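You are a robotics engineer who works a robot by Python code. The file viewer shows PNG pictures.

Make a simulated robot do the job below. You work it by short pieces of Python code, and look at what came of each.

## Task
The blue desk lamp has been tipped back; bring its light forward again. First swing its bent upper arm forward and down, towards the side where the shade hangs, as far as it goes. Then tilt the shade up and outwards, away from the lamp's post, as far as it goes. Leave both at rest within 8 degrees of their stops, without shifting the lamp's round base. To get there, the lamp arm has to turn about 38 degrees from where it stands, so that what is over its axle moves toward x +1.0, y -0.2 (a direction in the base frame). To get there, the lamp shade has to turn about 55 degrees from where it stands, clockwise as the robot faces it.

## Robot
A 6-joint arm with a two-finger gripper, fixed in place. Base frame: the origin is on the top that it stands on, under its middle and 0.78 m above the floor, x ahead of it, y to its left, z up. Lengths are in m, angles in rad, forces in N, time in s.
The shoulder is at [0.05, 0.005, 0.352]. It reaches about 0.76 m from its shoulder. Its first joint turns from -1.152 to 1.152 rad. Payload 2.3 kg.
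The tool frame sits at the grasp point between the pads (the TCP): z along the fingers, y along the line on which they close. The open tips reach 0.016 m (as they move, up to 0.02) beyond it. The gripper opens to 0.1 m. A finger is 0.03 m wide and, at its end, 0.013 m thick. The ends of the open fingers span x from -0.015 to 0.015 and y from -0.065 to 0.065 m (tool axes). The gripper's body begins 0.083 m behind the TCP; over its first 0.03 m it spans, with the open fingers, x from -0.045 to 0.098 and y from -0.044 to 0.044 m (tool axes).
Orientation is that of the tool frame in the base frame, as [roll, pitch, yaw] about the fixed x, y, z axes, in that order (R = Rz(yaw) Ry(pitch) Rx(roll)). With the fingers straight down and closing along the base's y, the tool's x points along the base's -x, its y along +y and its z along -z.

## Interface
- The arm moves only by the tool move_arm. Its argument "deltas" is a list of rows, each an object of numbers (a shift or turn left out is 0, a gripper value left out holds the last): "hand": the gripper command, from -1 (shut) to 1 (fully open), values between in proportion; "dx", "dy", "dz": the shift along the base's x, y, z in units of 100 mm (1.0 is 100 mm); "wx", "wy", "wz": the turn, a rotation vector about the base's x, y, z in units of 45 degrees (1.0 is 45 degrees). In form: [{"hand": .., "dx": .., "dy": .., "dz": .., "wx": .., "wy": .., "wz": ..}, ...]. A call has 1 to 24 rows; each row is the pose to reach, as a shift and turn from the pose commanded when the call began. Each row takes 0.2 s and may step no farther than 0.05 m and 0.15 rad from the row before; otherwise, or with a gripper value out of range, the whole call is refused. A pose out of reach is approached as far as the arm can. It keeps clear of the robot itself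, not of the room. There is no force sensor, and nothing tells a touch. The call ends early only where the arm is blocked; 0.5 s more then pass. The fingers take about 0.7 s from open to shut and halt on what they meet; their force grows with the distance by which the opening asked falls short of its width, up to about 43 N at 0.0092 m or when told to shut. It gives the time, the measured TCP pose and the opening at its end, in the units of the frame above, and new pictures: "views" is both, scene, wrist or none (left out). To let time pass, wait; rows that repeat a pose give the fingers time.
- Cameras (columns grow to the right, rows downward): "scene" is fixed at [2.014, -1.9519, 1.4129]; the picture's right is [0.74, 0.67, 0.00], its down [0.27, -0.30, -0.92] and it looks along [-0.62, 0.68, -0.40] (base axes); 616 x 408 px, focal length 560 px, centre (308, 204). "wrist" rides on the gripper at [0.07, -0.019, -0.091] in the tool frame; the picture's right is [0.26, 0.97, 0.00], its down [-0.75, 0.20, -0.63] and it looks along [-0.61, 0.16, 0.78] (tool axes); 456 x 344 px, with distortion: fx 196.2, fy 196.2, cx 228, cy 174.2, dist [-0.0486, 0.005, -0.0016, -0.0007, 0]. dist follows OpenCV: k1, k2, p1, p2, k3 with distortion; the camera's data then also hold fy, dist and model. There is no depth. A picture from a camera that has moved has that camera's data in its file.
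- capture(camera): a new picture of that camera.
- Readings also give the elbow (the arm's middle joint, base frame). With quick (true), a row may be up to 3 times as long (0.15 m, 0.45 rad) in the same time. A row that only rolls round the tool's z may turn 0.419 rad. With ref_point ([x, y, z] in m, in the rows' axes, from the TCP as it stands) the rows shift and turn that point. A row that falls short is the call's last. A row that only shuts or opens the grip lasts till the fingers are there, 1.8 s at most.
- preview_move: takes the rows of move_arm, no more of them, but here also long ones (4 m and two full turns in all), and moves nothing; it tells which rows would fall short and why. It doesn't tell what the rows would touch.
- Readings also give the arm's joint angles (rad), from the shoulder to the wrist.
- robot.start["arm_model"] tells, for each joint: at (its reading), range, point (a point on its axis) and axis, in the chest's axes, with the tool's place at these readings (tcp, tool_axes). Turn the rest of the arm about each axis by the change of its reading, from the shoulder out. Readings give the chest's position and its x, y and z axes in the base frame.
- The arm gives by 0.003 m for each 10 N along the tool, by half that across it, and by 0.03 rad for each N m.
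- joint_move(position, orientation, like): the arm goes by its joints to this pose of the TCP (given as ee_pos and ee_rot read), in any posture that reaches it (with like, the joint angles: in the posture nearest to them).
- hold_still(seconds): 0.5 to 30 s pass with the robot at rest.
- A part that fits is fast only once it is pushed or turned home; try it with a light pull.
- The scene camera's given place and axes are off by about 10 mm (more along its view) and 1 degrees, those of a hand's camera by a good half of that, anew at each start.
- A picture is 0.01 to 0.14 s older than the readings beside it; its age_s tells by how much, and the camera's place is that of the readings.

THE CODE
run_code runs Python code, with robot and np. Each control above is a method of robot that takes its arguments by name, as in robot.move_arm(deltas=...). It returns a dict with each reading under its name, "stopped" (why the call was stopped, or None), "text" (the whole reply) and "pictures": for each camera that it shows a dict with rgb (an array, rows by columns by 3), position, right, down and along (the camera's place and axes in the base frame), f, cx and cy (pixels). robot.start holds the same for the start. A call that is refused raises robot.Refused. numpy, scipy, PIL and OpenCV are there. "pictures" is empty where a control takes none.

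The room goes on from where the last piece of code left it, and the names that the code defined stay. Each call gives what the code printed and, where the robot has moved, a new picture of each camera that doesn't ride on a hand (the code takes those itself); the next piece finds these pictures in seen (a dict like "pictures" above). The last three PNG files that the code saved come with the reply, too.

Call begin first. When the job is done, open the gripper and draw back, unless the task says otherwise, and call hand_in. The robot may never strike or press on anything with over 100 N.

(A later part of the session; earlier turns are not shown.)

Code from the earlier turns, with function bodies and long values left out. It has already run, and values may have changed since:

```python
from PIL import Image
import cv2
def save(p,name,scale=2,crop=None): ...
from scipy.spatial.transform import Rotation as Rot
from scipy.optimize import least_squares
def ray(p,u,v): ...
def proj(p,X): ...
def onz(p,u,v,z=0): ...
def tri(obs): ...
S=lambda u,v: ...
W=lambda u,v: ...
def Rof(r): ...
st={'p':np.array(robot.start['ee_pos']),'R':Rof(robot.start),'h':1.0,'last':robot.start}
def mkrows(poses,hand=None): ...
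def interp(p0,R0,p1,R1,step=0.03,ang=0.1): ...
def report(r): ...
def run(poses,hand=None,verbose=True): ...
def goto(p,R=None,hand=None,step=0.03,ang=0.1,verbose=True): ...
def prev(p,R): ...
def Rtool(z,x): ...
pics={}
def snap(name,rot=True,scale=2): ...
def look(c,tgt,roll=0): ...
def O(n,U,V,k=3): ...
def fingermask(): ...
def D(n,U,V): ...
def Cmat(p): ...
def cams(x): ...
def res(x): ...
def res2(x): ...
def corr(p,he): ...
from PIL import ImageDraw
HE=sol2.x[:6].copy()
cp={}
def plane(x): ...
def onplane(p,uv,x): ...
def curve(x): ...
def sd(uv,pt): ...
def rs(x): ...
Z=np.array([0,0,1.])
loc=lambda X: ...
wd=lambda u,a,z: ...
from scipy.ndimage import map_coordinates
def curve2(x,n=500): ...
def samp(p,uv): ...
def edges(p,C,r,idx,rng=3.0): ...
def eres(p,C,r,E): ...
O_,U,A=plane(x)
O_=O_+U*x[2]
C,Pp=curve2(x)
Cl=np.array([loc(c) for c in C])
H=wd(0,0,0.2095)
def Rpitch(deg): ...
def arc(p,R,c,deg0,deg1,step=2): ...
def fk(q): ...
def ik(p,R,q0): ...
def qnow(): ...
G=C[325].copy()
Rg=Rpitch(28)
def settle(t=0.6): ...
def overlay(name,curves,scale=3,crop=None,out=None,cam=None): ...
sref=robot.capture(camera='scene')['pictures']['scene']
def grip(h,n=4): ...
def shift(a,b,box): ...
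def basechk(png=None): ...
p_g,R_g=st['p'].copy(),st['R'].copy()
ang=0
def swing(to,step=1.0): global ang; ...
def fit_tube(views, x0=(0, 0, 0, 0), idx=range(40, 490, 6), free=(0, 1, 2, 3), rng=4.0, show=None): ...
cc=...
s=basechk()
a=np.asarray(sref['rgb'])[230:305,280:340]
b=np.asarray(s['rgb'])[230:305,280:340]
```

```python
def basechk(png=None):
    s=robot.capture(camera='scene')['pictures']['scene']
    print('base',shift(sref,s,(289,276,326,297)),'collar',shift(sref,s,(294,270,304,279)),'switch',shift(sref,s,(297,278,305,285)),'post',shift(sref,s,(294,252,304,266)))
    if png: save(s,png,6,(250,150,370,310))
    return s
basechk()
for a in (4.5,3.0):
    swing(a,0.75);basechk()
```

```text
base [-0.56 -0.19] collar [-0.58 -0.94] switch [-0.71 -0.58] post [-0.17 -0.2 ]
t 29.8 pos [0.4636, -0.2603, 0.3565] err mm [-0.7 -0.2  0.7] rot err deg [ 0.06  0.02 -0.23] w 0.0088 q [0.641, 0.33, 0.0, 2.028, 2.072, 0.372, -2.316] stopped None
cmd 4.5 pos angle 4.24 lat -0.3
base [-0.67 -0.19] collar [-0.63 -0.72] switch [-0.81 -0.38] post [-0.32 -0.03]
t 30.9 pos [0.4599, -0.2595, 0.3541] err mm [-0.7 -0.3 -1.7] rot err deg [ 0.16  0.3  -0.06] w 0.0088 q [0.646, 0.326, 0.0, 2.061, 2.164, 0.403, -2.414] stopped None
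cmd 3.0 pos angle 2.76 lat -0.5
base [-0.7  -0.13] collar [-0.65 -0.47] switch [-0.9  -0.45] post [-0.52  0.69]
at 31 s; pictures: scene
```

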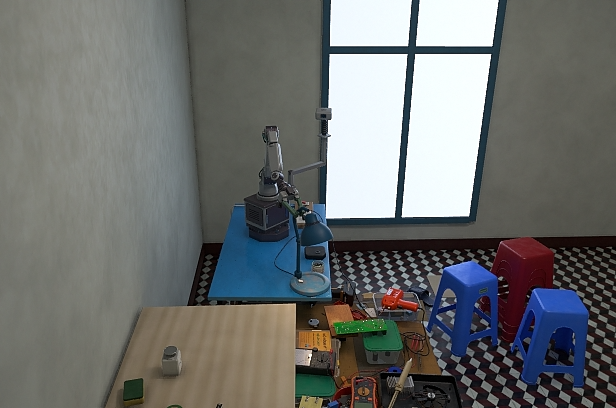

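```python
grip(-0.78,3);grip(-0.68,3);grip(-0.3,3);basechk()
goto(st['p']-st['R'][:,2]*0.07,step=0.015);basechk()
grip(1.0,3)
p,R=look((0.27,-0.10,0.46),(0.48,-0.27,0.25));goto(p+[0,0,0.02],R,step=0.02,ang=0.06)
p,R=look((0.34,-0.02,0.36),(0.47,-0.27,0.28));goto(p,R);settle();snap('a3',scale=3)
p,R=look((0.52,0.015,0.36),(0.49,-0.27,0.26));goto(p,R);settle();snap('a2',scale=3)
overlay('a3',[(C,'yellow'),(Pp,'yellow')]);overlay('a2',[(C,'yellow'),(Pp,'yellow')])
```

```text
t 31.7 pos [0.4597, -0.2594, 0.3565] err mm [-0.9 -0.2  0.7] rot err deg [-0.26 -0.24 -0.11] w 0.0116 q [0.644, 0.325, 0.0, 2.065, 2.192, 0.408, -2.442] stopped None
t 32.7 pos [0.4594, -0.2582, 0.3553] err mm [-1.2  1.  -0.5] rot err deg [ 0.11  0.13 -0.24] w 0.0156 q [0.644, 0.323, 0.0, 2.063, 2.171, 0.403, -2.419] stopped None
t 33.7 pos [0.4593, -0.2582, 0.3552] err mm [-1.3  1.  -0.6] rot err deg [ 0.11  0.13 -0.24] w 0.0341 q [0.644, 0.323, 0.0, 2.063, 2.173, 0.403, -2.419] stopped None
base [-0.9  -0.23] collar [-0.68 -0.47] switch [-1.   -0.29] post [-0.81 -0.01]
t 35.1 pos [0.402, -0.2429, 0.3903] err mm [-0.5  1.3 -1.6] rot err deg [ 0.11  0.13 -0.24] w 0.0341 q [0.719, 0.091, 0.0, 2.22, 1.906, 0.417, -2.187] stopped None
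base [-0.93 -0.24] collar [-0.68 -0.52] switch [-0.91 -0.27] post [-0.72  0.02]
t 36.3 pos [0.4019, -0.2432, 0.3901] err mm [-0.6  1.  -1.8] rot err deg [0.04 0.33 0.25] w 0.0994 q [0.724, 0.093, 0.0, 2.217, 1.885, 0.426, -2.176] stopped None
t 40.3 pos [0.3397, -0.1563, 0.4085] err mm [-1.8  0.9  0.4] rot err deg [-0.01 -0.21 -0.08] w 0.0994 q [0.394, 0.026, 0.0, 1.787, -0.07, 1.101, 0.572] stopped None
t 41.9 pos [0.3921, -0.1196, 0.3253] err mm [ 0.1 -0.7 -2.4] rot err deg [-0.06 -0.02 -0.05] w 0.0994 q [0.03, 0.195, 0.0, 2.086, -0.862, 0.728, 1.95] stopped None
t 42.5 pos [0.3919, -0.1199, 0.3257] err mm [-0.1 -1.  -2. ] rot err deg [-0.04 -0.11  0.07] w 0.0994 q [0.031, 0.192, 0.0, 2.086, -0.859, 0.726, 1.943] stopped None
t 44.2 pos [0.5084, -0.0936, 0.3203] err mm [-0.6  0.5 -0.8] rot err deg [ 0.29 -0.15 -0.1 ] w 0.0994 q [-0.035, 0.791, 0.0, 1.054, -0.555, 1.408, 2.098] stopped None
t 44.8 pos [0.5085, -0.0938, 0.3206] err mm [-0.5  0.3 -0.5] rot err deg [ 0.19 -0.22 -0.1 ] w 0.0994 q [-0.035, 0.787, 0.0, 1.059, -0.557, 1.403, 2.1] stopped None
at 45 s; pictures: scene, a3.png, a2.png
```

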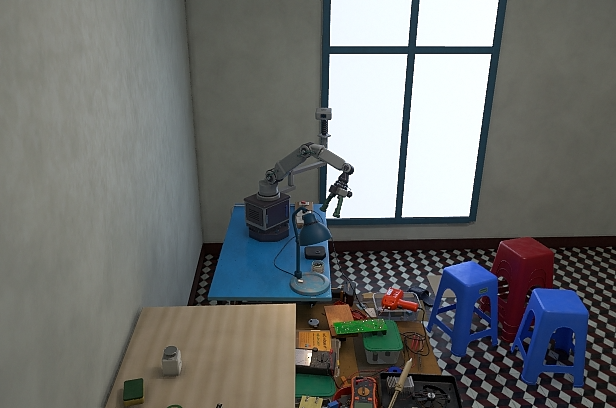

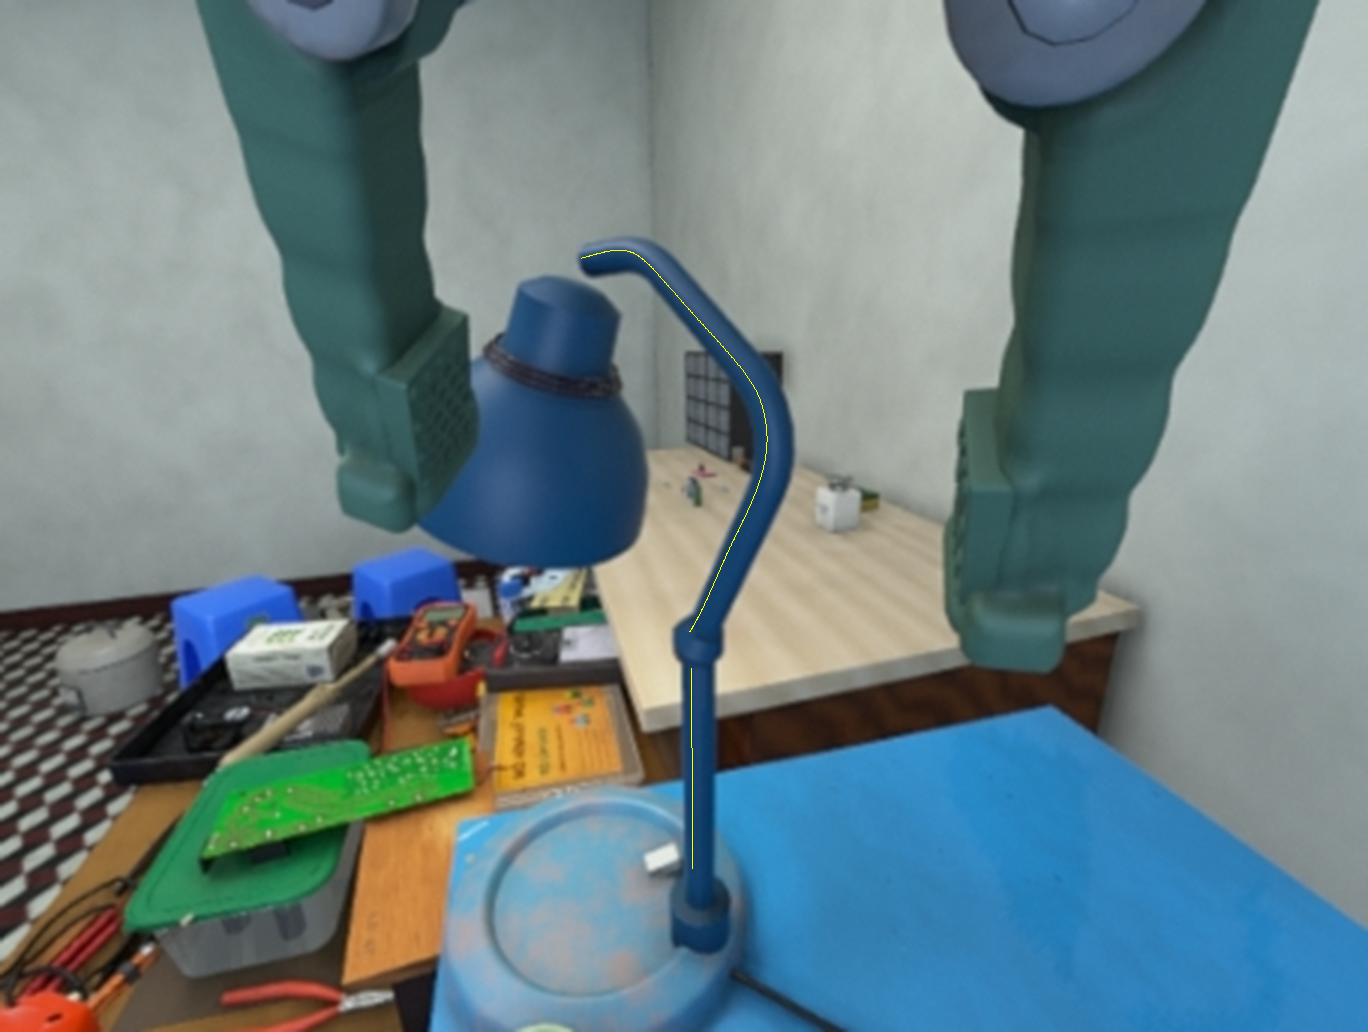

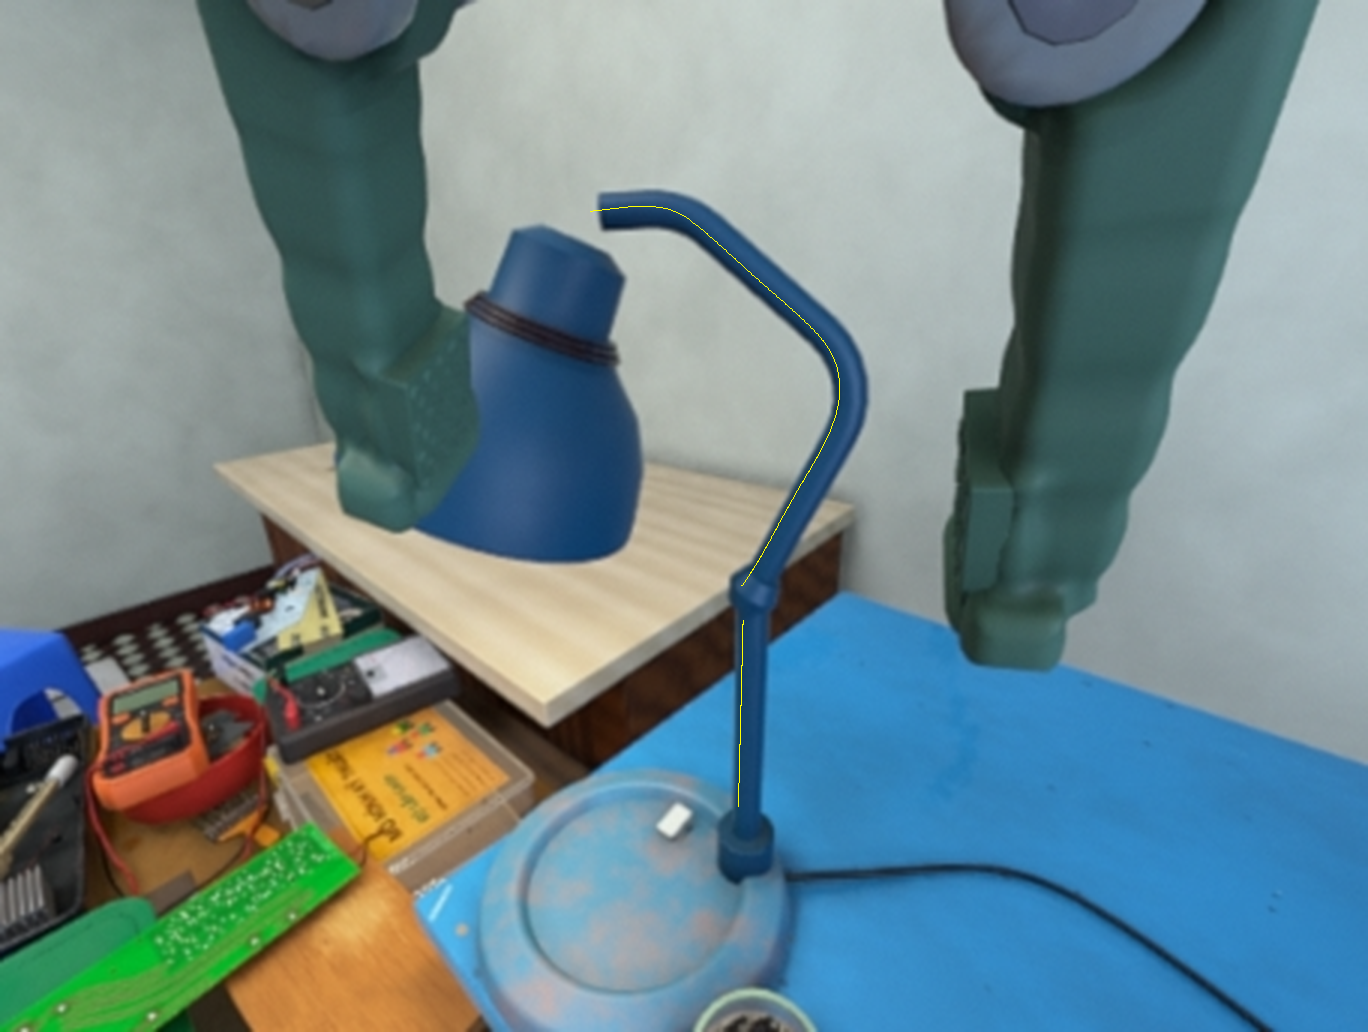

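```python
O0,U0,A0=O_.copy(),U.copy(),A.copy();Cl0=Cl.copy()
def frame(x): # x: du,da,yaw
    Q=Rot.from_rotvec([0,0,x[2]]).as_matrix();return O0+U0*x[0]+A0*x[1],Q@U0,Q@A0
def rot2(P,c,th): # positive: top goes forward
    d=P-c;return c+np.stack([d[...,0]*np.cos(th)+d[...,1]*np.sin(th),-d[...,0]*np.sin(th)+d[...,1]*np.cos(th)],-1)
h2=np.array([0,0.2095])
def lampcurves(x): # du,da,yaw,arm angle
    o,u,a=frame(x);b=rot2(Cl0[:,[0,2]],h2,x[3])
    return o+np.outer(b[:,0],u)+np.outer(b[:,1],Z),o+np.outer(np.linspace(0.06,0.19,500),Z)
def fit_lamp(views,x0,rng=4.0,idx=range(40,490,6),cam=None):
    x=np.array(x0,float);cam=cam or {n:corr(pics[n],HE) for n in views}
    for it in range(5):
        c,pp=lampcurves(x);rg=rng if it<3 else 2.0
        E={n:(edges(cam[n],c,0.00757,idx,rg),edges(cam[n],pp,0.0081,range(10,490,20),rg)) for n in views}
        def rr(y):
            c,pp=lampcurves(y);return np.concatenate([np.r_[eres(cam[n],c,0.00757,E[n][0]),eres(cam[n],pp,0.0081,E[n][1])] for n in views]+[(y-x0)/[0.02,0.02,0.05,1]])
        f=least_squares(rr,x,loss='soft_l1',f_scale=0.3,x_scale=0.01);x=f.x
    print(views,'du,da mm',np.round(x[:2]*1000,1),'yaw',round(np.degrees(x[2]),1),'arm',round(np.degrees(x[3]),2),'n',[(len(E[n][0]),len(E[n][1])) for n in views],'med',round(np.median(np.abs(f.fun)),2))
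    return x
fit_lamp(['v2','v3'],np.zeros(4));fit_lamp(['v2','v3'],np.zeros(4),cam=cp)
xl=fit_lamp(['a2','a3'],np.array([-0.004,0,0,0]))
ca={n:corr(pics[n],HE) for n in pics}
print('switch now',loc(tri([(ca['a2'],*D('a2',674,821)[1]),(ca['a3'],*D('a3',661,858)[1])])[0]))
print('switch was',loc(tri([(ca['v2'],*D('v2',634,875)[1]),(ca['v3'],*D('v3',659,853)[1])])[0]))
for n,pts in [('v5',[(567,645),(762,640),(665,727),(600,705),(735,700)]),('v6',[(594,630),(789,635),(690,718),(625,695),(760,690)])]:
    print([loc(onz(cp[n],*D(n,*c)[1],0.005))[:2] for c in pts])
```

```text
['v2', 'v3'] du,da mm [-1.3  2. ] yaw -0.5 arm 0.62 n [(142, 40), (119, 32)] med 0.2
['v2', 'v3'] du,da mm [-0.4  1. ] yaw 1.7 arm 0.19 n [(142, 40), (120, 33)] med 0.19
['a2', 'a3'] du,da mm [-5.9  0.2] yaw -1.2 arm 0.92 n [(143, 44), (119, 32)] med 0.4
switch now [ 0.0436 -0.0176  0.0222]
switch was [ 0.0469 -0.013   0.0264]
[array([0.0487, 0.1166]), array([ 0.0635, -0.072 ]), array([-0.0273,  0.0156]), array([-0.0102,  0.0755]), array([ 0.0008, -0.0456])]
[array([0.0131, 0.1003]), array([ 0.1021, -0.0648]), array([-0.0154, -0.0231]), array([-0.0264,  0.0376]), array([ 0.0382, -0.0647])]
at 45 s; pictures: none, as the robot has not moved
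```

```python
xl=np.array([-0.005,-0.001,np.radians(-0.5),0.0])
O_,U,A=frame(xl);H=wd(0,0,0.2095);C,Pp=lampcurves(xl)
flip=np.diag([-1.,-1,1])
G=C[440].copy();print(loc(G))
for pit,fl in((15,flip),(15,np.eye(3)),(10,flip)):
    Rg=Rpitch(pit)@fl;pre=G-Rg[:,2]*0.05+Z*0.03
    q=np.array([0.7,0.1,2.2,2.2,0.6,0.6 if fl[0,0]<0 else -2.4]);print(pit,fl[0,0])
    for p,R in [(pre,Rg),(G,Rg)]+arc(G,Rg,H,0,42,7):
        q,e=ik(p,R,q);print(np.round(q,2),round(e,4))
print(qnow())
```

```text
[0.0399 0.     0.3898]
15 -1.0
[0.69 0.18 2.16 2.4  0.63 0.53] 0.0
[0.63 0.4  2.04 2.55 0.68 0.38] 0.0
[0.6  0.43 1.89 2.37 0.47 0.58] 0.0
[0.58 0.49 1.71 1.93 0.3  1.04] 0.0
[0.56 0.57 1.52 1.09 0.27 1.89] 0.0
[0.54 0.67 1.3  0.52 0.41 2.47] 0.0
[0.52 0.81 1.04 0.28 0.63 2.72] 0.0
[0.5  0.99 0.67 0.16 0.92 2.84] 0.0
15 1.0
[ 0.69  0.18  2.16  2.4   0.63 -2.62] 0.0
[ 0.63  0.4   2.04  2.55  0.68 -2.77] 0.0
[ 0.6   0.43  1.89  2.37  0.47 -2.56] 0.0
[ 0.58  0.49  1.71  1.93  0.3  -2.11] 0.0
[ 0.56  0.57  1.52  1.09  0.27 -1.25] 0.0
[ 0.54  0.67  1.3   0.52  0.41 -0.67] 0.0
[ 0.52  0.81  1.04  0.28  0.63 -0.43] 0.0
[ 0.5   0.99  0.68  0.16  0.92 -0.3 ] 0.0
10 -1.0
[0.69 0.22 2.22 2.52 0.79 0.39] 0.0
[0.64 0.44 2.08 2.63 0.83 0.29] 0.0
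[0.61 0.46 1.94 2.53 0.6  0.42] 0.0
[0.59 0.5  1.78 2.29 0.4  0.67] 0.0
[0.56 0.57 1.61 1.71 0.26 1.26] 0.0
[0.54 0.65 1.41 0.86 0.29 2.13] 0.0
[0.52 0.76 1.18 0.42 0.47 2.57] 0.0
[0.51 0.91 0.89 0.23 0.71 2.77] 0.0
[-0.035  0.787  1.059 -0.557  1.403  2.1  ]
at 45 s; pictures: none, as the robot has not moved
```

```python
Rg=Rpitch(15)@flip;pre=G-Rg[:,2]*0.05+Z*0.04
wp=[(np.array([0.40,-0.08,0.44]),Rtool([0,0,-1],[0.2,1,0])),(np.array([0.39,-0.21,0.48]),Rpitch(62)@flip),(np.array([0.40,-0.24,0.47]),Rpitch(35)@flip),(pre,Rg)]
def path(wp,step=0.025,ang=0.07):
    ps=[];p,R=st['p'],st['R']
    for a,b in wp: ps+=interp(p,R,np.array(a,float),b,step,ang);p,R=np.array(a,float),b
    return ps
def sim(ps,every=1):
    q=qnow()
    for i,(p,R) in enumerate(ps):
        q,e=ik(p,R,q)
        if i%every==0 or e>1e-4 or i==len(ps)-1: print(i,np.round(q,2),round(e,4),np.round(loc(p),3),'wrist',np.round(loc(fk(q)[2][4]),3))
    return q
ps=path(wp,0.06,0.2);print(len(ps));sim(ps);print(robot.preview_move(deltas=mkrows(ps))['text'])
```

```text
17
0 [ 0.03  0.58  1.2  -0.38  1.39  1.93] 0.0 [-0.027  0.168  0.361] wrist [-0.042  0.244  0.559]
1 [ 0.1   0.42  1.26 -0.19  1.45  1.74] 0.0 [-0.064  0.163  0.4  ] wrist [-0.072  0.202  0.61 ]
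2 [0.2  0.31 1.26 0.   1.57 1.57] 0.0 [-0.1    0.159  0.44 ] wrist [-0.1    0.159  0.653]
3 [0.25 0.28 1.29 0.04 1.53 1.69] 0.0 [-0.097  0.144  0.444] wrist [-0.107  0.136  0.657]
4 [0.31 0.25 1.31 0.08 1.48 1.81] 0.0 [-0.095  0.13   0.449] wrist [-0.115  0.115  0.66 ]
5 [0.36 0.22 1.34 0.11 1.43 1.94] 0.0 [-0.092  0.116  0.453] wrist [-0.124  0.096  0.663]
6 [0.4  0.2  1.37 0.14 1.38 2.07] 0.0 [-0.089  0.102  0.458] wrist [-0.134  0.079  0.665]
7 [0.44 0.17 1.4  0.16 1.32 2.2 ] 0.0 [-0.087  0.087  0.462] wrist [-0.144  0.065  0.666]
8 [0.48 0.15 1.43 0.17 1.26 2.34] 0.0 [-0.084  0.073  0.467] wrist [-0.154  0.053  0.667]
9 [0.51 0.12 1.45 0.18 1.2  2.48] 0.0 [-0.081  0.059  0.471] wrist [-0.162  0.044  0.667]
10 [0.54 0.11 1.48 0.17 1.15 2.64] 0.0 [-0.079  0.045  0.476] wrist [-0.17   0.036  0.668]
11 [0.56 0.09 1.49 0.16 1.09 2.8 ] 0.0 [-0.076  0.03   0.48 ] wrist [-0.176  0.03   0.668]
12 [0.61 0.03 1.66 0.27 0.86 2.68] 0.0 [-0.07   0.022  0.477] wrist [-0.198  0.022  0.647]
13 [ 0.65 -0.02  1.81  0.48  0.64  2.47] 0.0 [-0.064  0.013  0.473] wrist [-0.218  0.013  0.621]
14 [ 0.7  -0.04  1.95  0.88  0.47  2.06] 0.0 [-0.059  0.004  0.47 ] wrist [-0.233  0.004  0.592]
15 [0.7  0.04 2.07 1.71 0.4  1.22] 0.0 [-0.034  0.002  0.456] wrist [-0.227  0.002  0.546]
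16 [0.69 0.16 2.14 2.35 0.6  0.58] 0.0 [-0.008 -0.     0.443] wrist [-0.214  0.     0.498]
every row is in reach
at 45 s; pictures: scene
```

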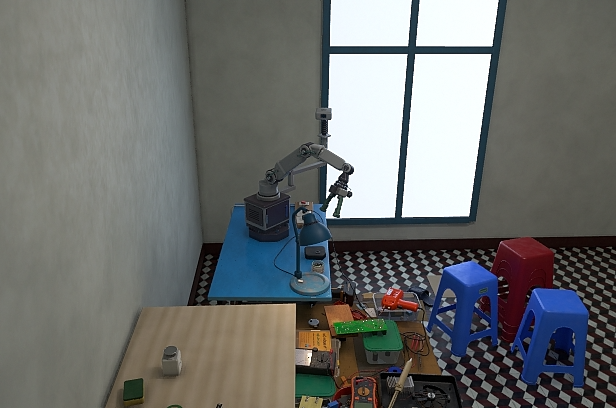

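```python
run(path(wp,0.02,0.06));grip(0.0);settle()
def overlay(name,curves,scale=3,crop=None,out=None,cam=None,rot=True):
    q=corr(pics[name],HE) if cam is None else cam
    im=Image.fromarray(np.asarray(q['rgb']).astype(np.uint8)).resize((456*scale,344*scale),Image.LANCZOS);dr=ImageDraw.Draw(im)
    for cv,col in curves:
        uv=proj(q,cv)*scale
        if len(uv)==1: dr.ellipse([uv[0,0]-3,uv[0,1]-3,uv[0,0]+3,uv[0,1]+3],outline=col)
        else: dr.line([tuple(a) for a in uv],fill=col,width=1)
    if rot: im=im.rotate(180)
    if crop: im=im.crop(crop)
    im.save(out or name+'.png')
tcp=lambda:np.array(st['last']['ee_pos'])
snap('h0');overlay('h0',[(C,'yellow'),(Pp,'yellow'),(G[None],'red'),(tcp()[None],'white')],rot=False)
```

```text
t 56.5 pos [0.4467, -0.257, 0.4425] err mm [-0.8 -0.3 -0.2] rot err deg [-0.17 -0.13 -0.25] w 0.0994 q [0.682, 0.159, 0.0, 2.15, 2.374, 0.599, 0.559] stopped None
t 57.8 pos [0.4466, -0.2571, 0.4424] err mm [-0.9 -0.4 -0.3] rot err deg [-0.18 -0.13 -0.13] w 0.0503 q [0.684, 0.159, 0.0, 2.15, 2.374, 0.6, 0.557] stopped None
t 58.4 pos [0.4466, -0.2571, 0.4424] err mm [-0.9 -0.4 -0.3] rot err deg [-0.18 -0.13 -0.13] w 0.0503 q [0.684, 0.159, 0.0, 2.15, 2.374, 0.6, 0.557] stopped None
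at 58 s; pictures: scene, h0.png
```

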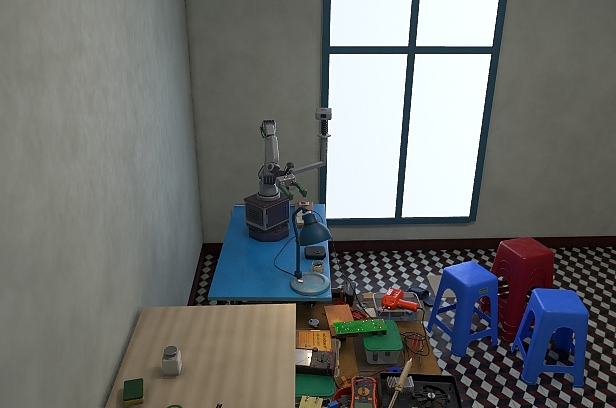

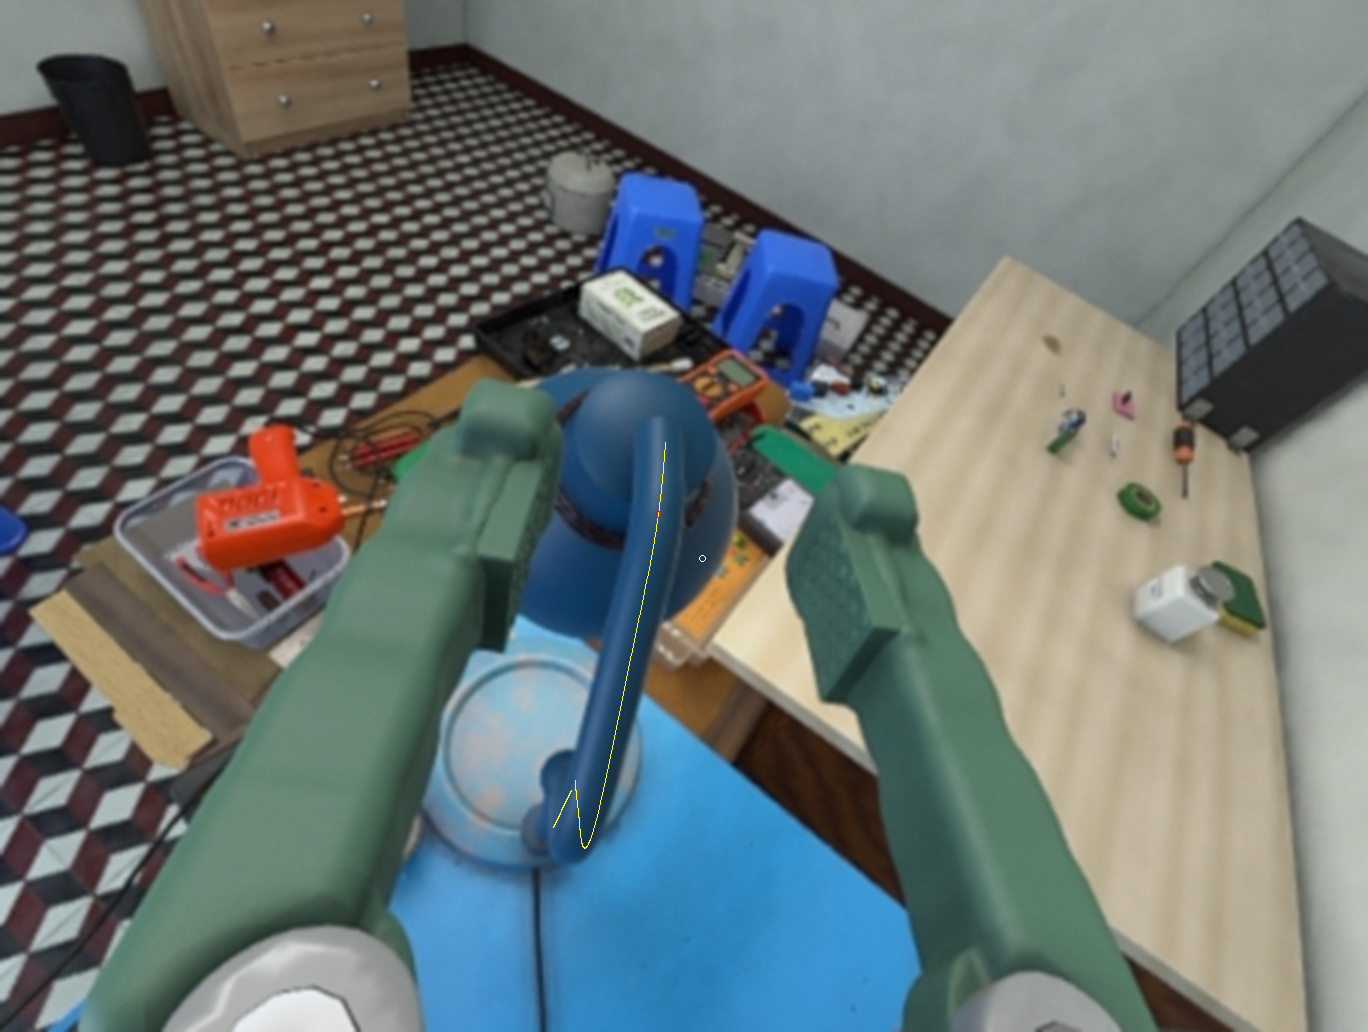

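```python
xl=fit_lamp(['a2','a3','h0'],xl,rng=5)
xl[3]=0
O_,U,A=frame(xl);H=wd(0,0,0.2095);C,Pp=lampcurves(xl);G=C[440].copy();Rg=Rpitch(15)@flip
goto(G+Z*0.03-U*0.01,Rg,step=0.01);goto(G,Rg,step=0.008);grip(-0.5);settle()
snap('h1');overlay('h1',[(C,'yellow'),(Pp,'yellow'),(G[None],'red'),(tcp()[None],'white')],rot=False);basechk();print(loc(tcp()))
```

```text
['a2', 'a3', 'h0'] du,da mm [-6.   1.1] yaw -3.2 arm 0.95 n [(143, 43), (116, 33), (42, 3)] med 0.36
t 59.9 pos [0.4822, -0.265, 0.4193] err mm [-1.4  0.7 -0.5] rot err deg [-0.11 -0.03  0.07] w 0.0503 q [0.616, 0.295, 0.0, 2.066, 2.587, 0.592, 0.393] stopped None
t 61.0 pos [0.4915, -0.2678, 0.3889] err mm [-1.6  0.9 -0.9] rot err deg [-0.14 -0.02  0.02] w 0.0503 q [0.609, 0.393, 0.0, 2.072, 2.667, 0.679, 0.298] stopped None
t 62.2 pos [0.4915, -0.2678, 0.3889] err mm [-1.6  0.9 -0.9] rot err deg [-0.14 -0.02  0.02] w 0.0252 q [0.609, 0.393, 0.0, 2.072, 2.667, 0.679, 0.298] stopped None
t 62.8 pos [0.4915, -0.2678, 0.3889] err mm [-1.6  0.9 -0.9] rot err deg [-0.14 -0.02  0.02] w 0.0252 q [0.609, 0.393, 0.0, 2.072, 2.667, 0.679, 0.298] stopped None
base [-0.85 -0.19] collar [-0.67 -0.44] switch [-1.14 -0.33] post [-0.78 -0.08]
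[0.038  0.0004 0.3889]
at 63 s; pictures: scene, h1.png
```

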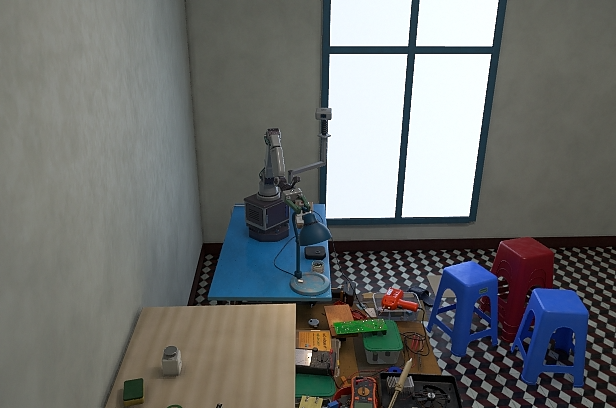

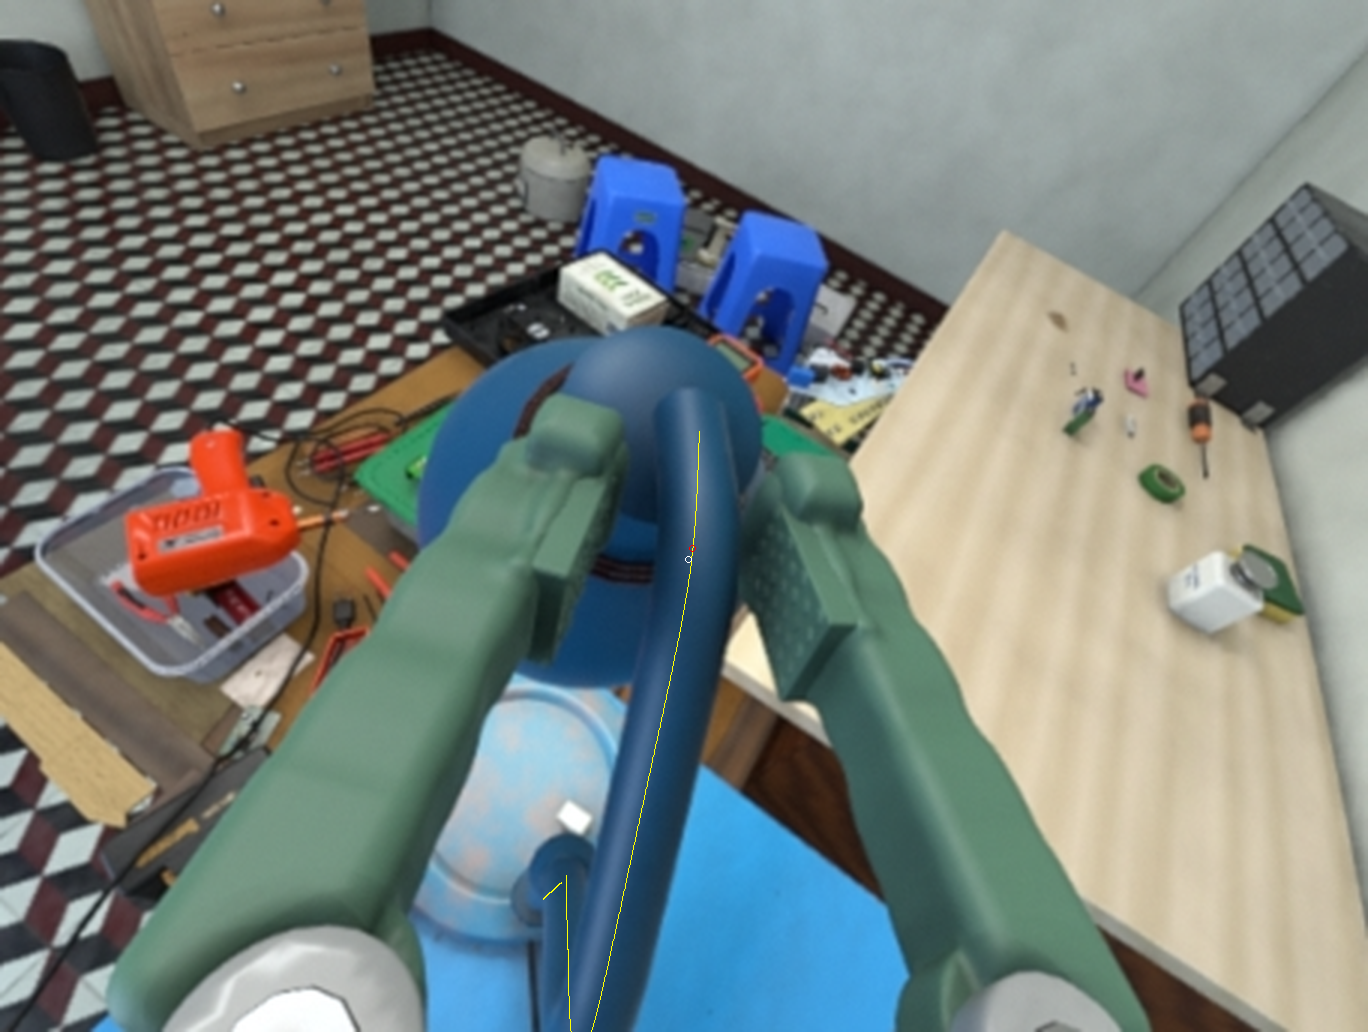

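```python
grip(-0.72);grip(-1.0);settle();basechk();snap('h2',rot=False)
p_g,R_g=st['p'].copy(),st['R'].copy();t_g=tcp().copy();ang=0;dl=0
def pose_at(a,d):
    Q=Rot.from_rotvec(A*np.radians(a)).as_matrix();e=Q@(p_g-H);return H+e*(1-d/np.linalg.norm(e)),Q@R_g
def swing(to,d,step=0.75):
    global ang,dl
    n=int(max(2,np.ceil(abs(to-ang)/step),np.ceil(abs(d-dl)/0.001)))
    run([pose_at(ang+(to-ang)*k/n,dl+(d-dl)*k/n) for k in range(1,n+1)],verbose=False);ang=to;dl=d;r=settle(0.5)
    e=np.array(r['ee_pos'])-H;e0=t_g-H
    print('cmd',to,d,'pos angle',round(np.degrees(np.arctan2(e@U,e[2])-np.arctan2(e0@U,e0[2])),2),'radial',round((np.linalg.norm(e)-np.linalg.norm(e0))*1000,1),'lat',round(e@A*1000,1))
    basechk()
swing(0.5,0.003);swing(1.5,0.005);snap('h3',rot=False)
```

```text
t 64.0 pos [0.4904, -0.2696, 0.3884] err mm [-2.7 -0.9 -1.4] rot err deg [-0.1  -0.03  0.01] w 0.0161 q [0.611, 0.393, 0.0, 2.072, 2.667, 0.677, 0.298] stopped None
t 65.2 pos [0.4906, -0.2697, 0.3883] err mm [-2.5 -1.  -1.5] rot err deg [-0.09  0.03 -0.27] w 0.0161 q [0.609, 0.391, 0.0, 2.07, 2.672, 0.672, 0.297] stopped None
t 65.8 pos [0.4906, -0.2697, 0.3883] err mm [-2.5 -1.  -1.5] rot err deg [-0.06  0.14 -0.27] w 0.0161 q [0.609, 0.391, 0.0, 2.07, 2.672, 0.672, 0.297] stopped None
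base [-0.9  -0.27] collar [-0.57 -0.52] switch [-0.74 -0.29] post [-0.65 -0.05]
t 67.1 pos [0.4909, -0.2696, 0.3883] err mm [-3.1 -0.6  1.8] rot err deg [-0.25 -0.45 -0.33] w 0.0161 q [0.607, 0.393, 0.0, 2.07, 2.674, 0.672, 0.297] stopped None
cmd 0.5 0.003 pos angle 0.08 radial 0.1 lat -1.5
base [-0.98 -0.29] collar [-0.61 -0.49] switch [-1.01 -0.38] post [-0.75 -0.85]
t 68.2 pos [0.4952, -0.2699, 0.3874] err mm [-1.3 -0.1  3.6] rot err deg [-0.39 -0.73 -0.38] w 0.0161 q [0.604, 0.398, 0.0, 2.053, 2.667, 0.651, 0.305] stopped None
cmd 1.5 0.005 pos angle 1.42 radial 0.1 lat -0.5
base [-0.73 -0.18] collar [-0.63 -0.42] switch [-1.1  -0.27] post [-0.78 -0.19]
at 68 s; pictures: scene, h2.png, h3.png
```

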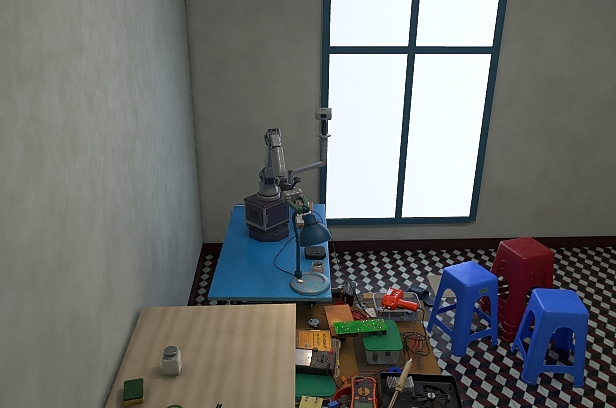

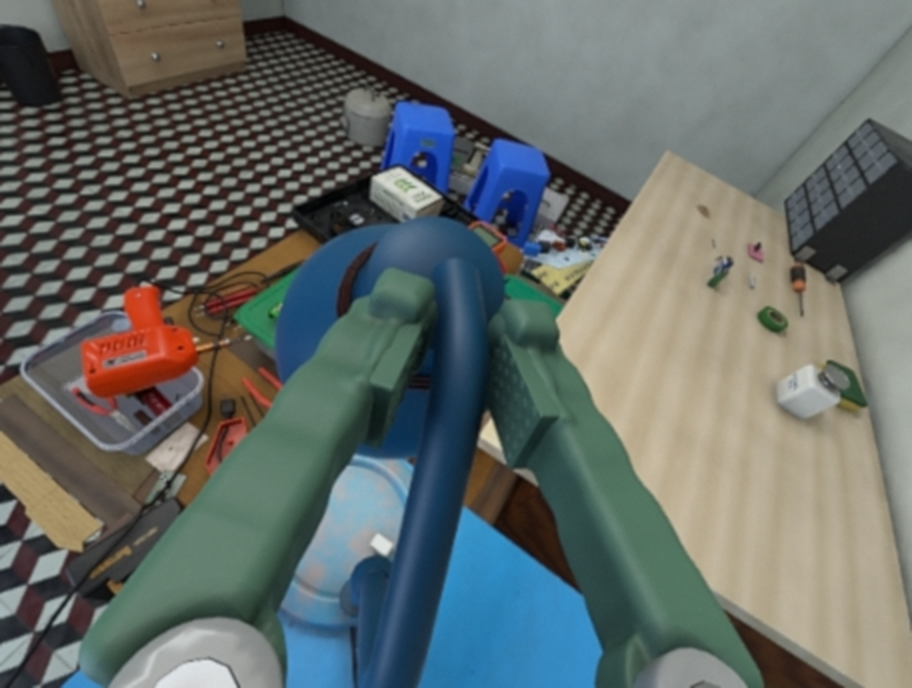

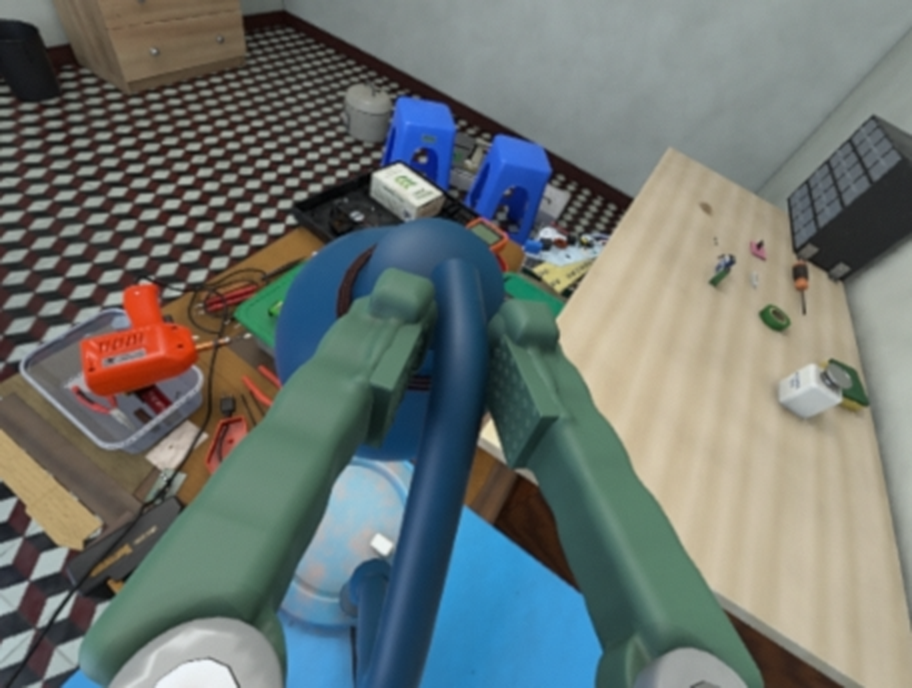

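```python
swing(4,0.005);swing(7,0.005);snap('h4',rot=False);basechk('s.png');
```

```text
t 69.8 pos [0.5029, -0.2727, 0.384] err mm [-0.8 -0.6  2.3] rot err deg [-0.22 -0.64 -0.05] w 0.0161 q [0.597, 0.407, 0.0, 1.993, 2.609, 0.56, 0.368] stopped None
cmd 4 0.005 pos angle 4.18 radial -1.1 lat -0.8
base [-0.87 -0.24] collar [-0.53 -0.28] switch [-0.94 -0.26] post [-0.78  0.05]
t 71.5 pos [0.5113, -0.2756, 0.3829] err mm [-0.9 -0.8  4.1] rot err deg [-0.21 -0.61  0.12] w 0.0161 q [0.588, 0.424, 0.0, 1.922, 2.525, 0.466, 0.459] stopped None
cmd 7 0.005 pos angle 6.95 radial 0.5 lat -1.0
base [-0.94 -0.29] collar [-0.62 -0.48] switch [-0.95 -0.33] post [-0.81 -0.04]
base [-0.81 -0.23] collar [-0.57 -0.34] switch [-0.68 -0.2 ] post [-0.71  0.04]
at 72 s; pictures: scene, h4.png, s.png
```

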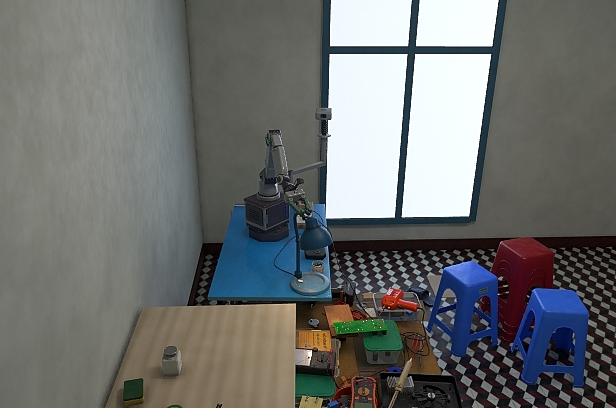

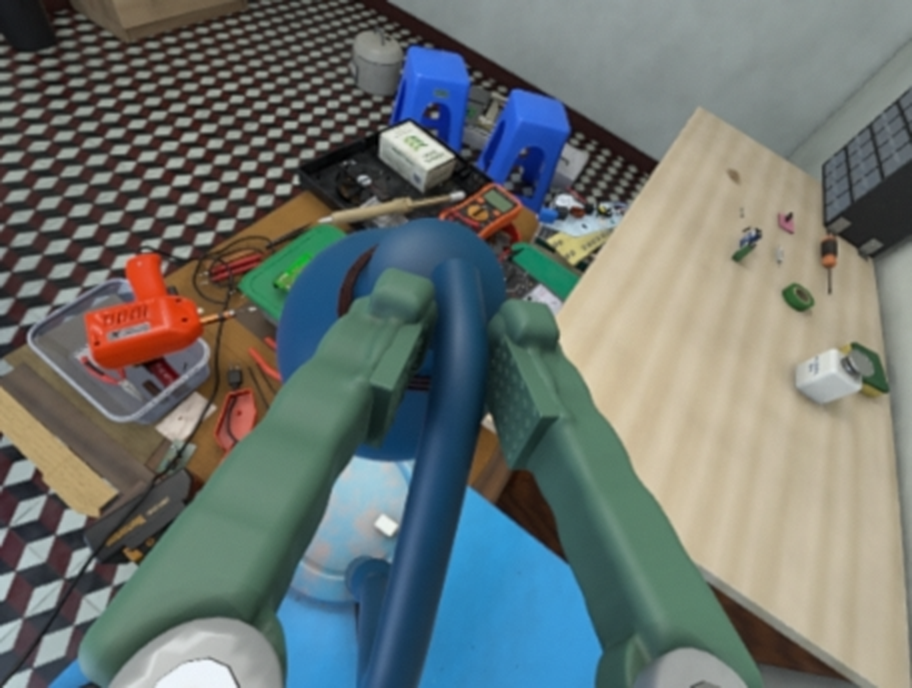

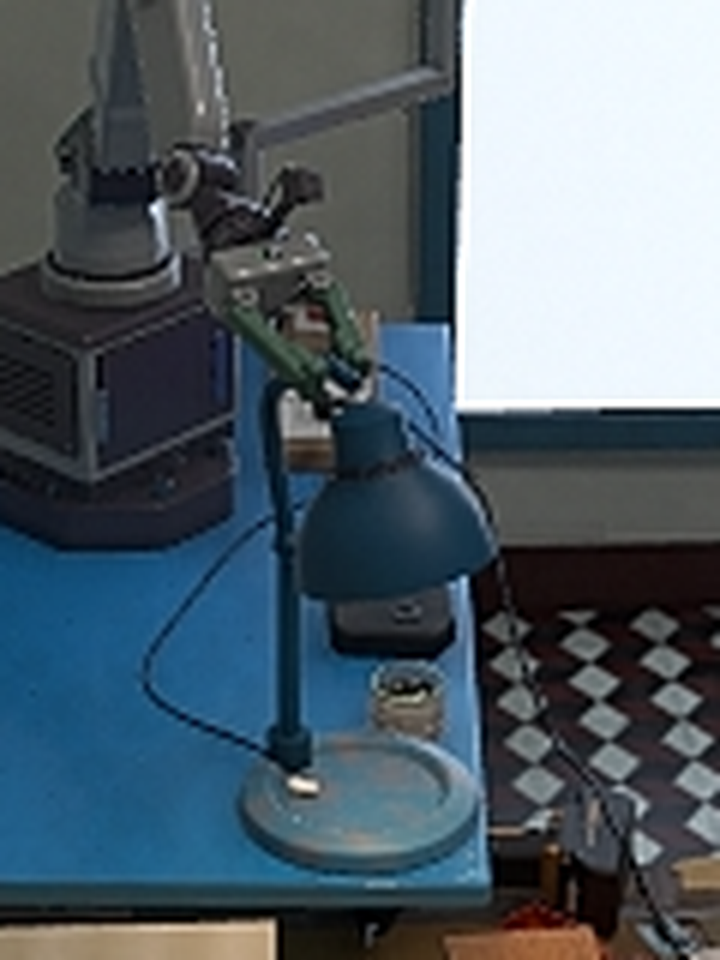

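```python
swing(11,0.0045,0.5);swing(15,0.004,0.4);swing(20,0.003,0.35);snap('h5',rot=False);basechk('s.png');
```

```text
t 73.9 pos [0.5236, -0.279, 0.3772] err mm [ 0.1 -0.6  2.5] rot err deg [-0.31 -0.92  0.29] w 0.0161 q [0.576, 0.452, 0.0, 1.831, 2.374, 0.358, 0.618] stopped None
cmd 11 0.0045 pos angle 11.32 radial -0.2 lat -0.6
base [-0.88 -0.26] collar [-0.56 -0.36] switch [-0.18 -0.15] post [-0.84  0.37]
t 76.6 pos [0.5331, -0.281, 0.3734] err mm [-1.4  0.9  3.7] rot err deg [-0.23 -0.88  0.23] w 0.0161 q [0.565, 0.485, 0.0, 1.73, 2.054, 0.258, 0.944] stopped None
cmd 15 0.004 pos angle 14.57 radial 0.4 lat 0.4
base [-0.85 -0.24] collar [-0.61 -0.46] switch [-0.43 -0.35] post [-0.65 -0.49]
t 80.4 pos [0.548, -0.2852, 0.3652] err mm [-0.1  1.   2.5] rot err deg [-0.28 -0.52  0.27] w 0.0161 q [0.55, 0.543, 0.0, 1.587, 1.293, 0.209, 1.71] stopped None
cmd 20 0.003 pos angle 20.04 radial 0.8 lat 0.9
base [-0.88 -0.26] collar [-0.65 -0.55] switch [-0.49 -0.26] post [-0.85  2.78]
base [-0.77 -0.21] collar [-0.49 -0.29] switch [-0.74 -0.21] post [-0.85  2.1 ]
at 80 s; pictures: scene, h5.png, s.png
```

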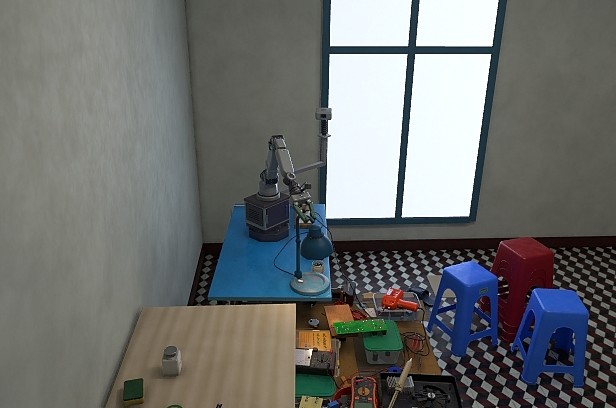

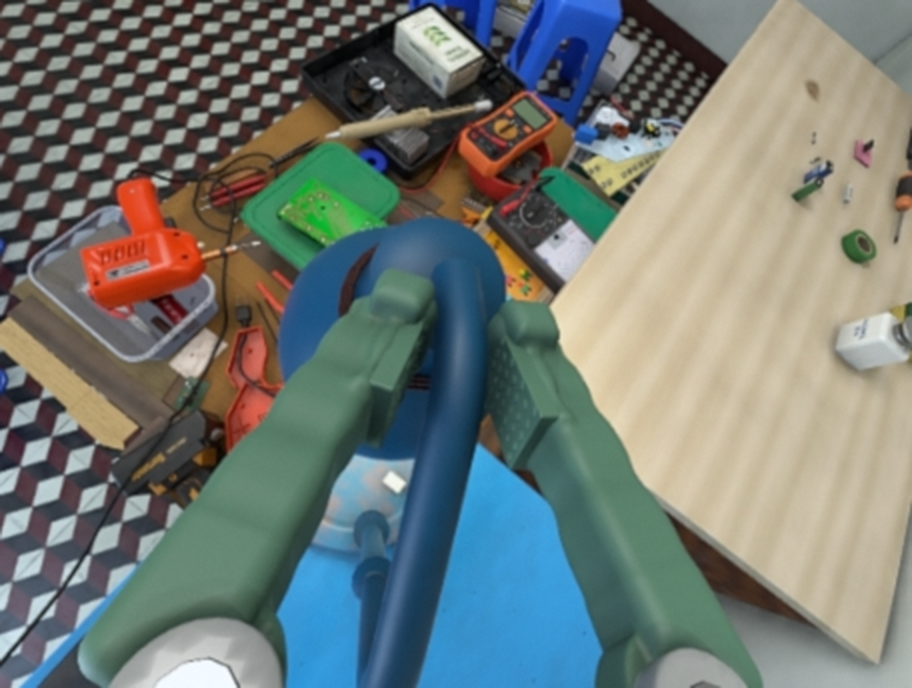

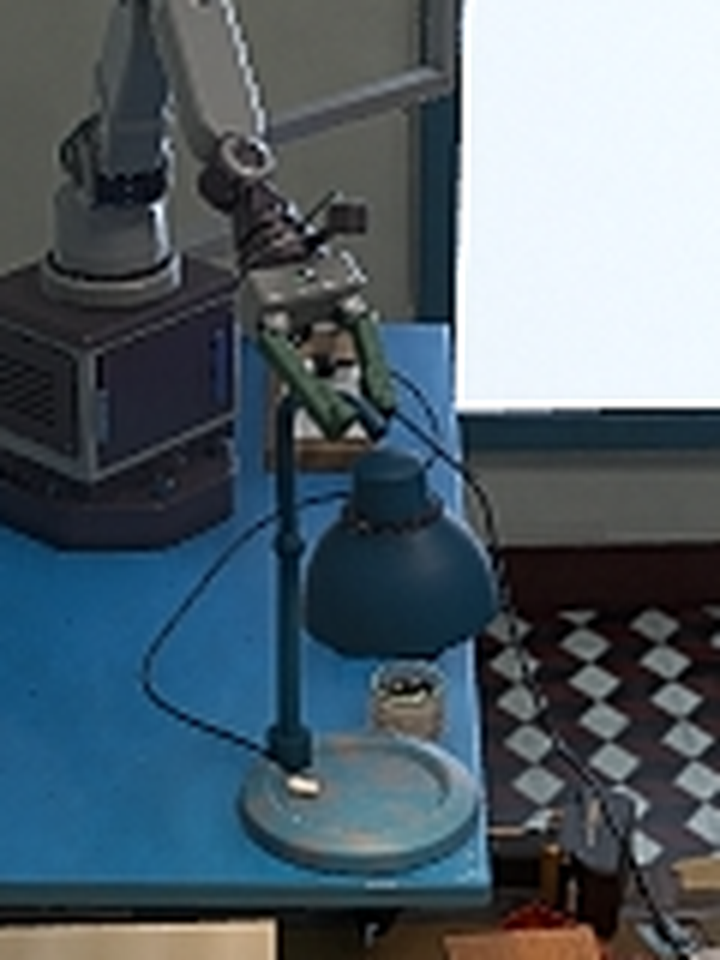

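```python
swing(25,0.002,0.4);swing(30,0.0012,0.5);swing(35,0.0008,0.5);snap('h6',rot=False);basechk('s.png');
```

```text
t 83.7 pos [0.5606, -0.2883, 0.356] err mm [-0.4  2.   1.6] rot err deg [-0.18 -0.14  0.28] w 0.0161 q [0.536, 0.613, 0.0, 1.429, 0.653, 0.295, 2.356] stopped None
cmd 25 0.002 pos angle 25.0 radial 0.5 lat 1.8
base [-0.79 -0.23] collar [-0.45 -0.46] switch [-0.7  -0.18] post [-0.87  0.35]
t 86.6 pos [0.573, -0.2933, 0.3471] err mm [-0.2  0.9  2.3] rot err deg [-0.03 -0.03  0.3 ] w 0.0161 q [0.524, 0.695, 0.0, 1.26, 0.367, 0.438, 2.651] stopped None
cmd 30 0.0012 pos angle 29.97 radial 2.1 lat 0.8
base [-0.72 -0.18] collar [-0.39 -0.23] switch [-0.33 -0.05] post [-0.7   1.83]
t 89.3 pos [0.584, -0.2973, 0.3348] err mm [-0.2  0.4  1.1] rot err deg [-0.22 -0.16  0.07] w 0.0161 q [0.511, 0.789, 0.0, 1.073, 0.232, 0.6, 2.787] stopped None
cmd 35 0.0008 pos angle 35.24 radial 1.5 lat 0.3
base [-0.68 -0.2 ] collar [-0.4  -0.46] switch [-0.6  -0.07] post [-0.66  3.67]
base [-0.7 -0.2] collar [-0.36 -0.28] switch [-0.4  -0.09] post [-0.47  0.42]
at 89 s; pictures: scene, h6.png, s.png
```

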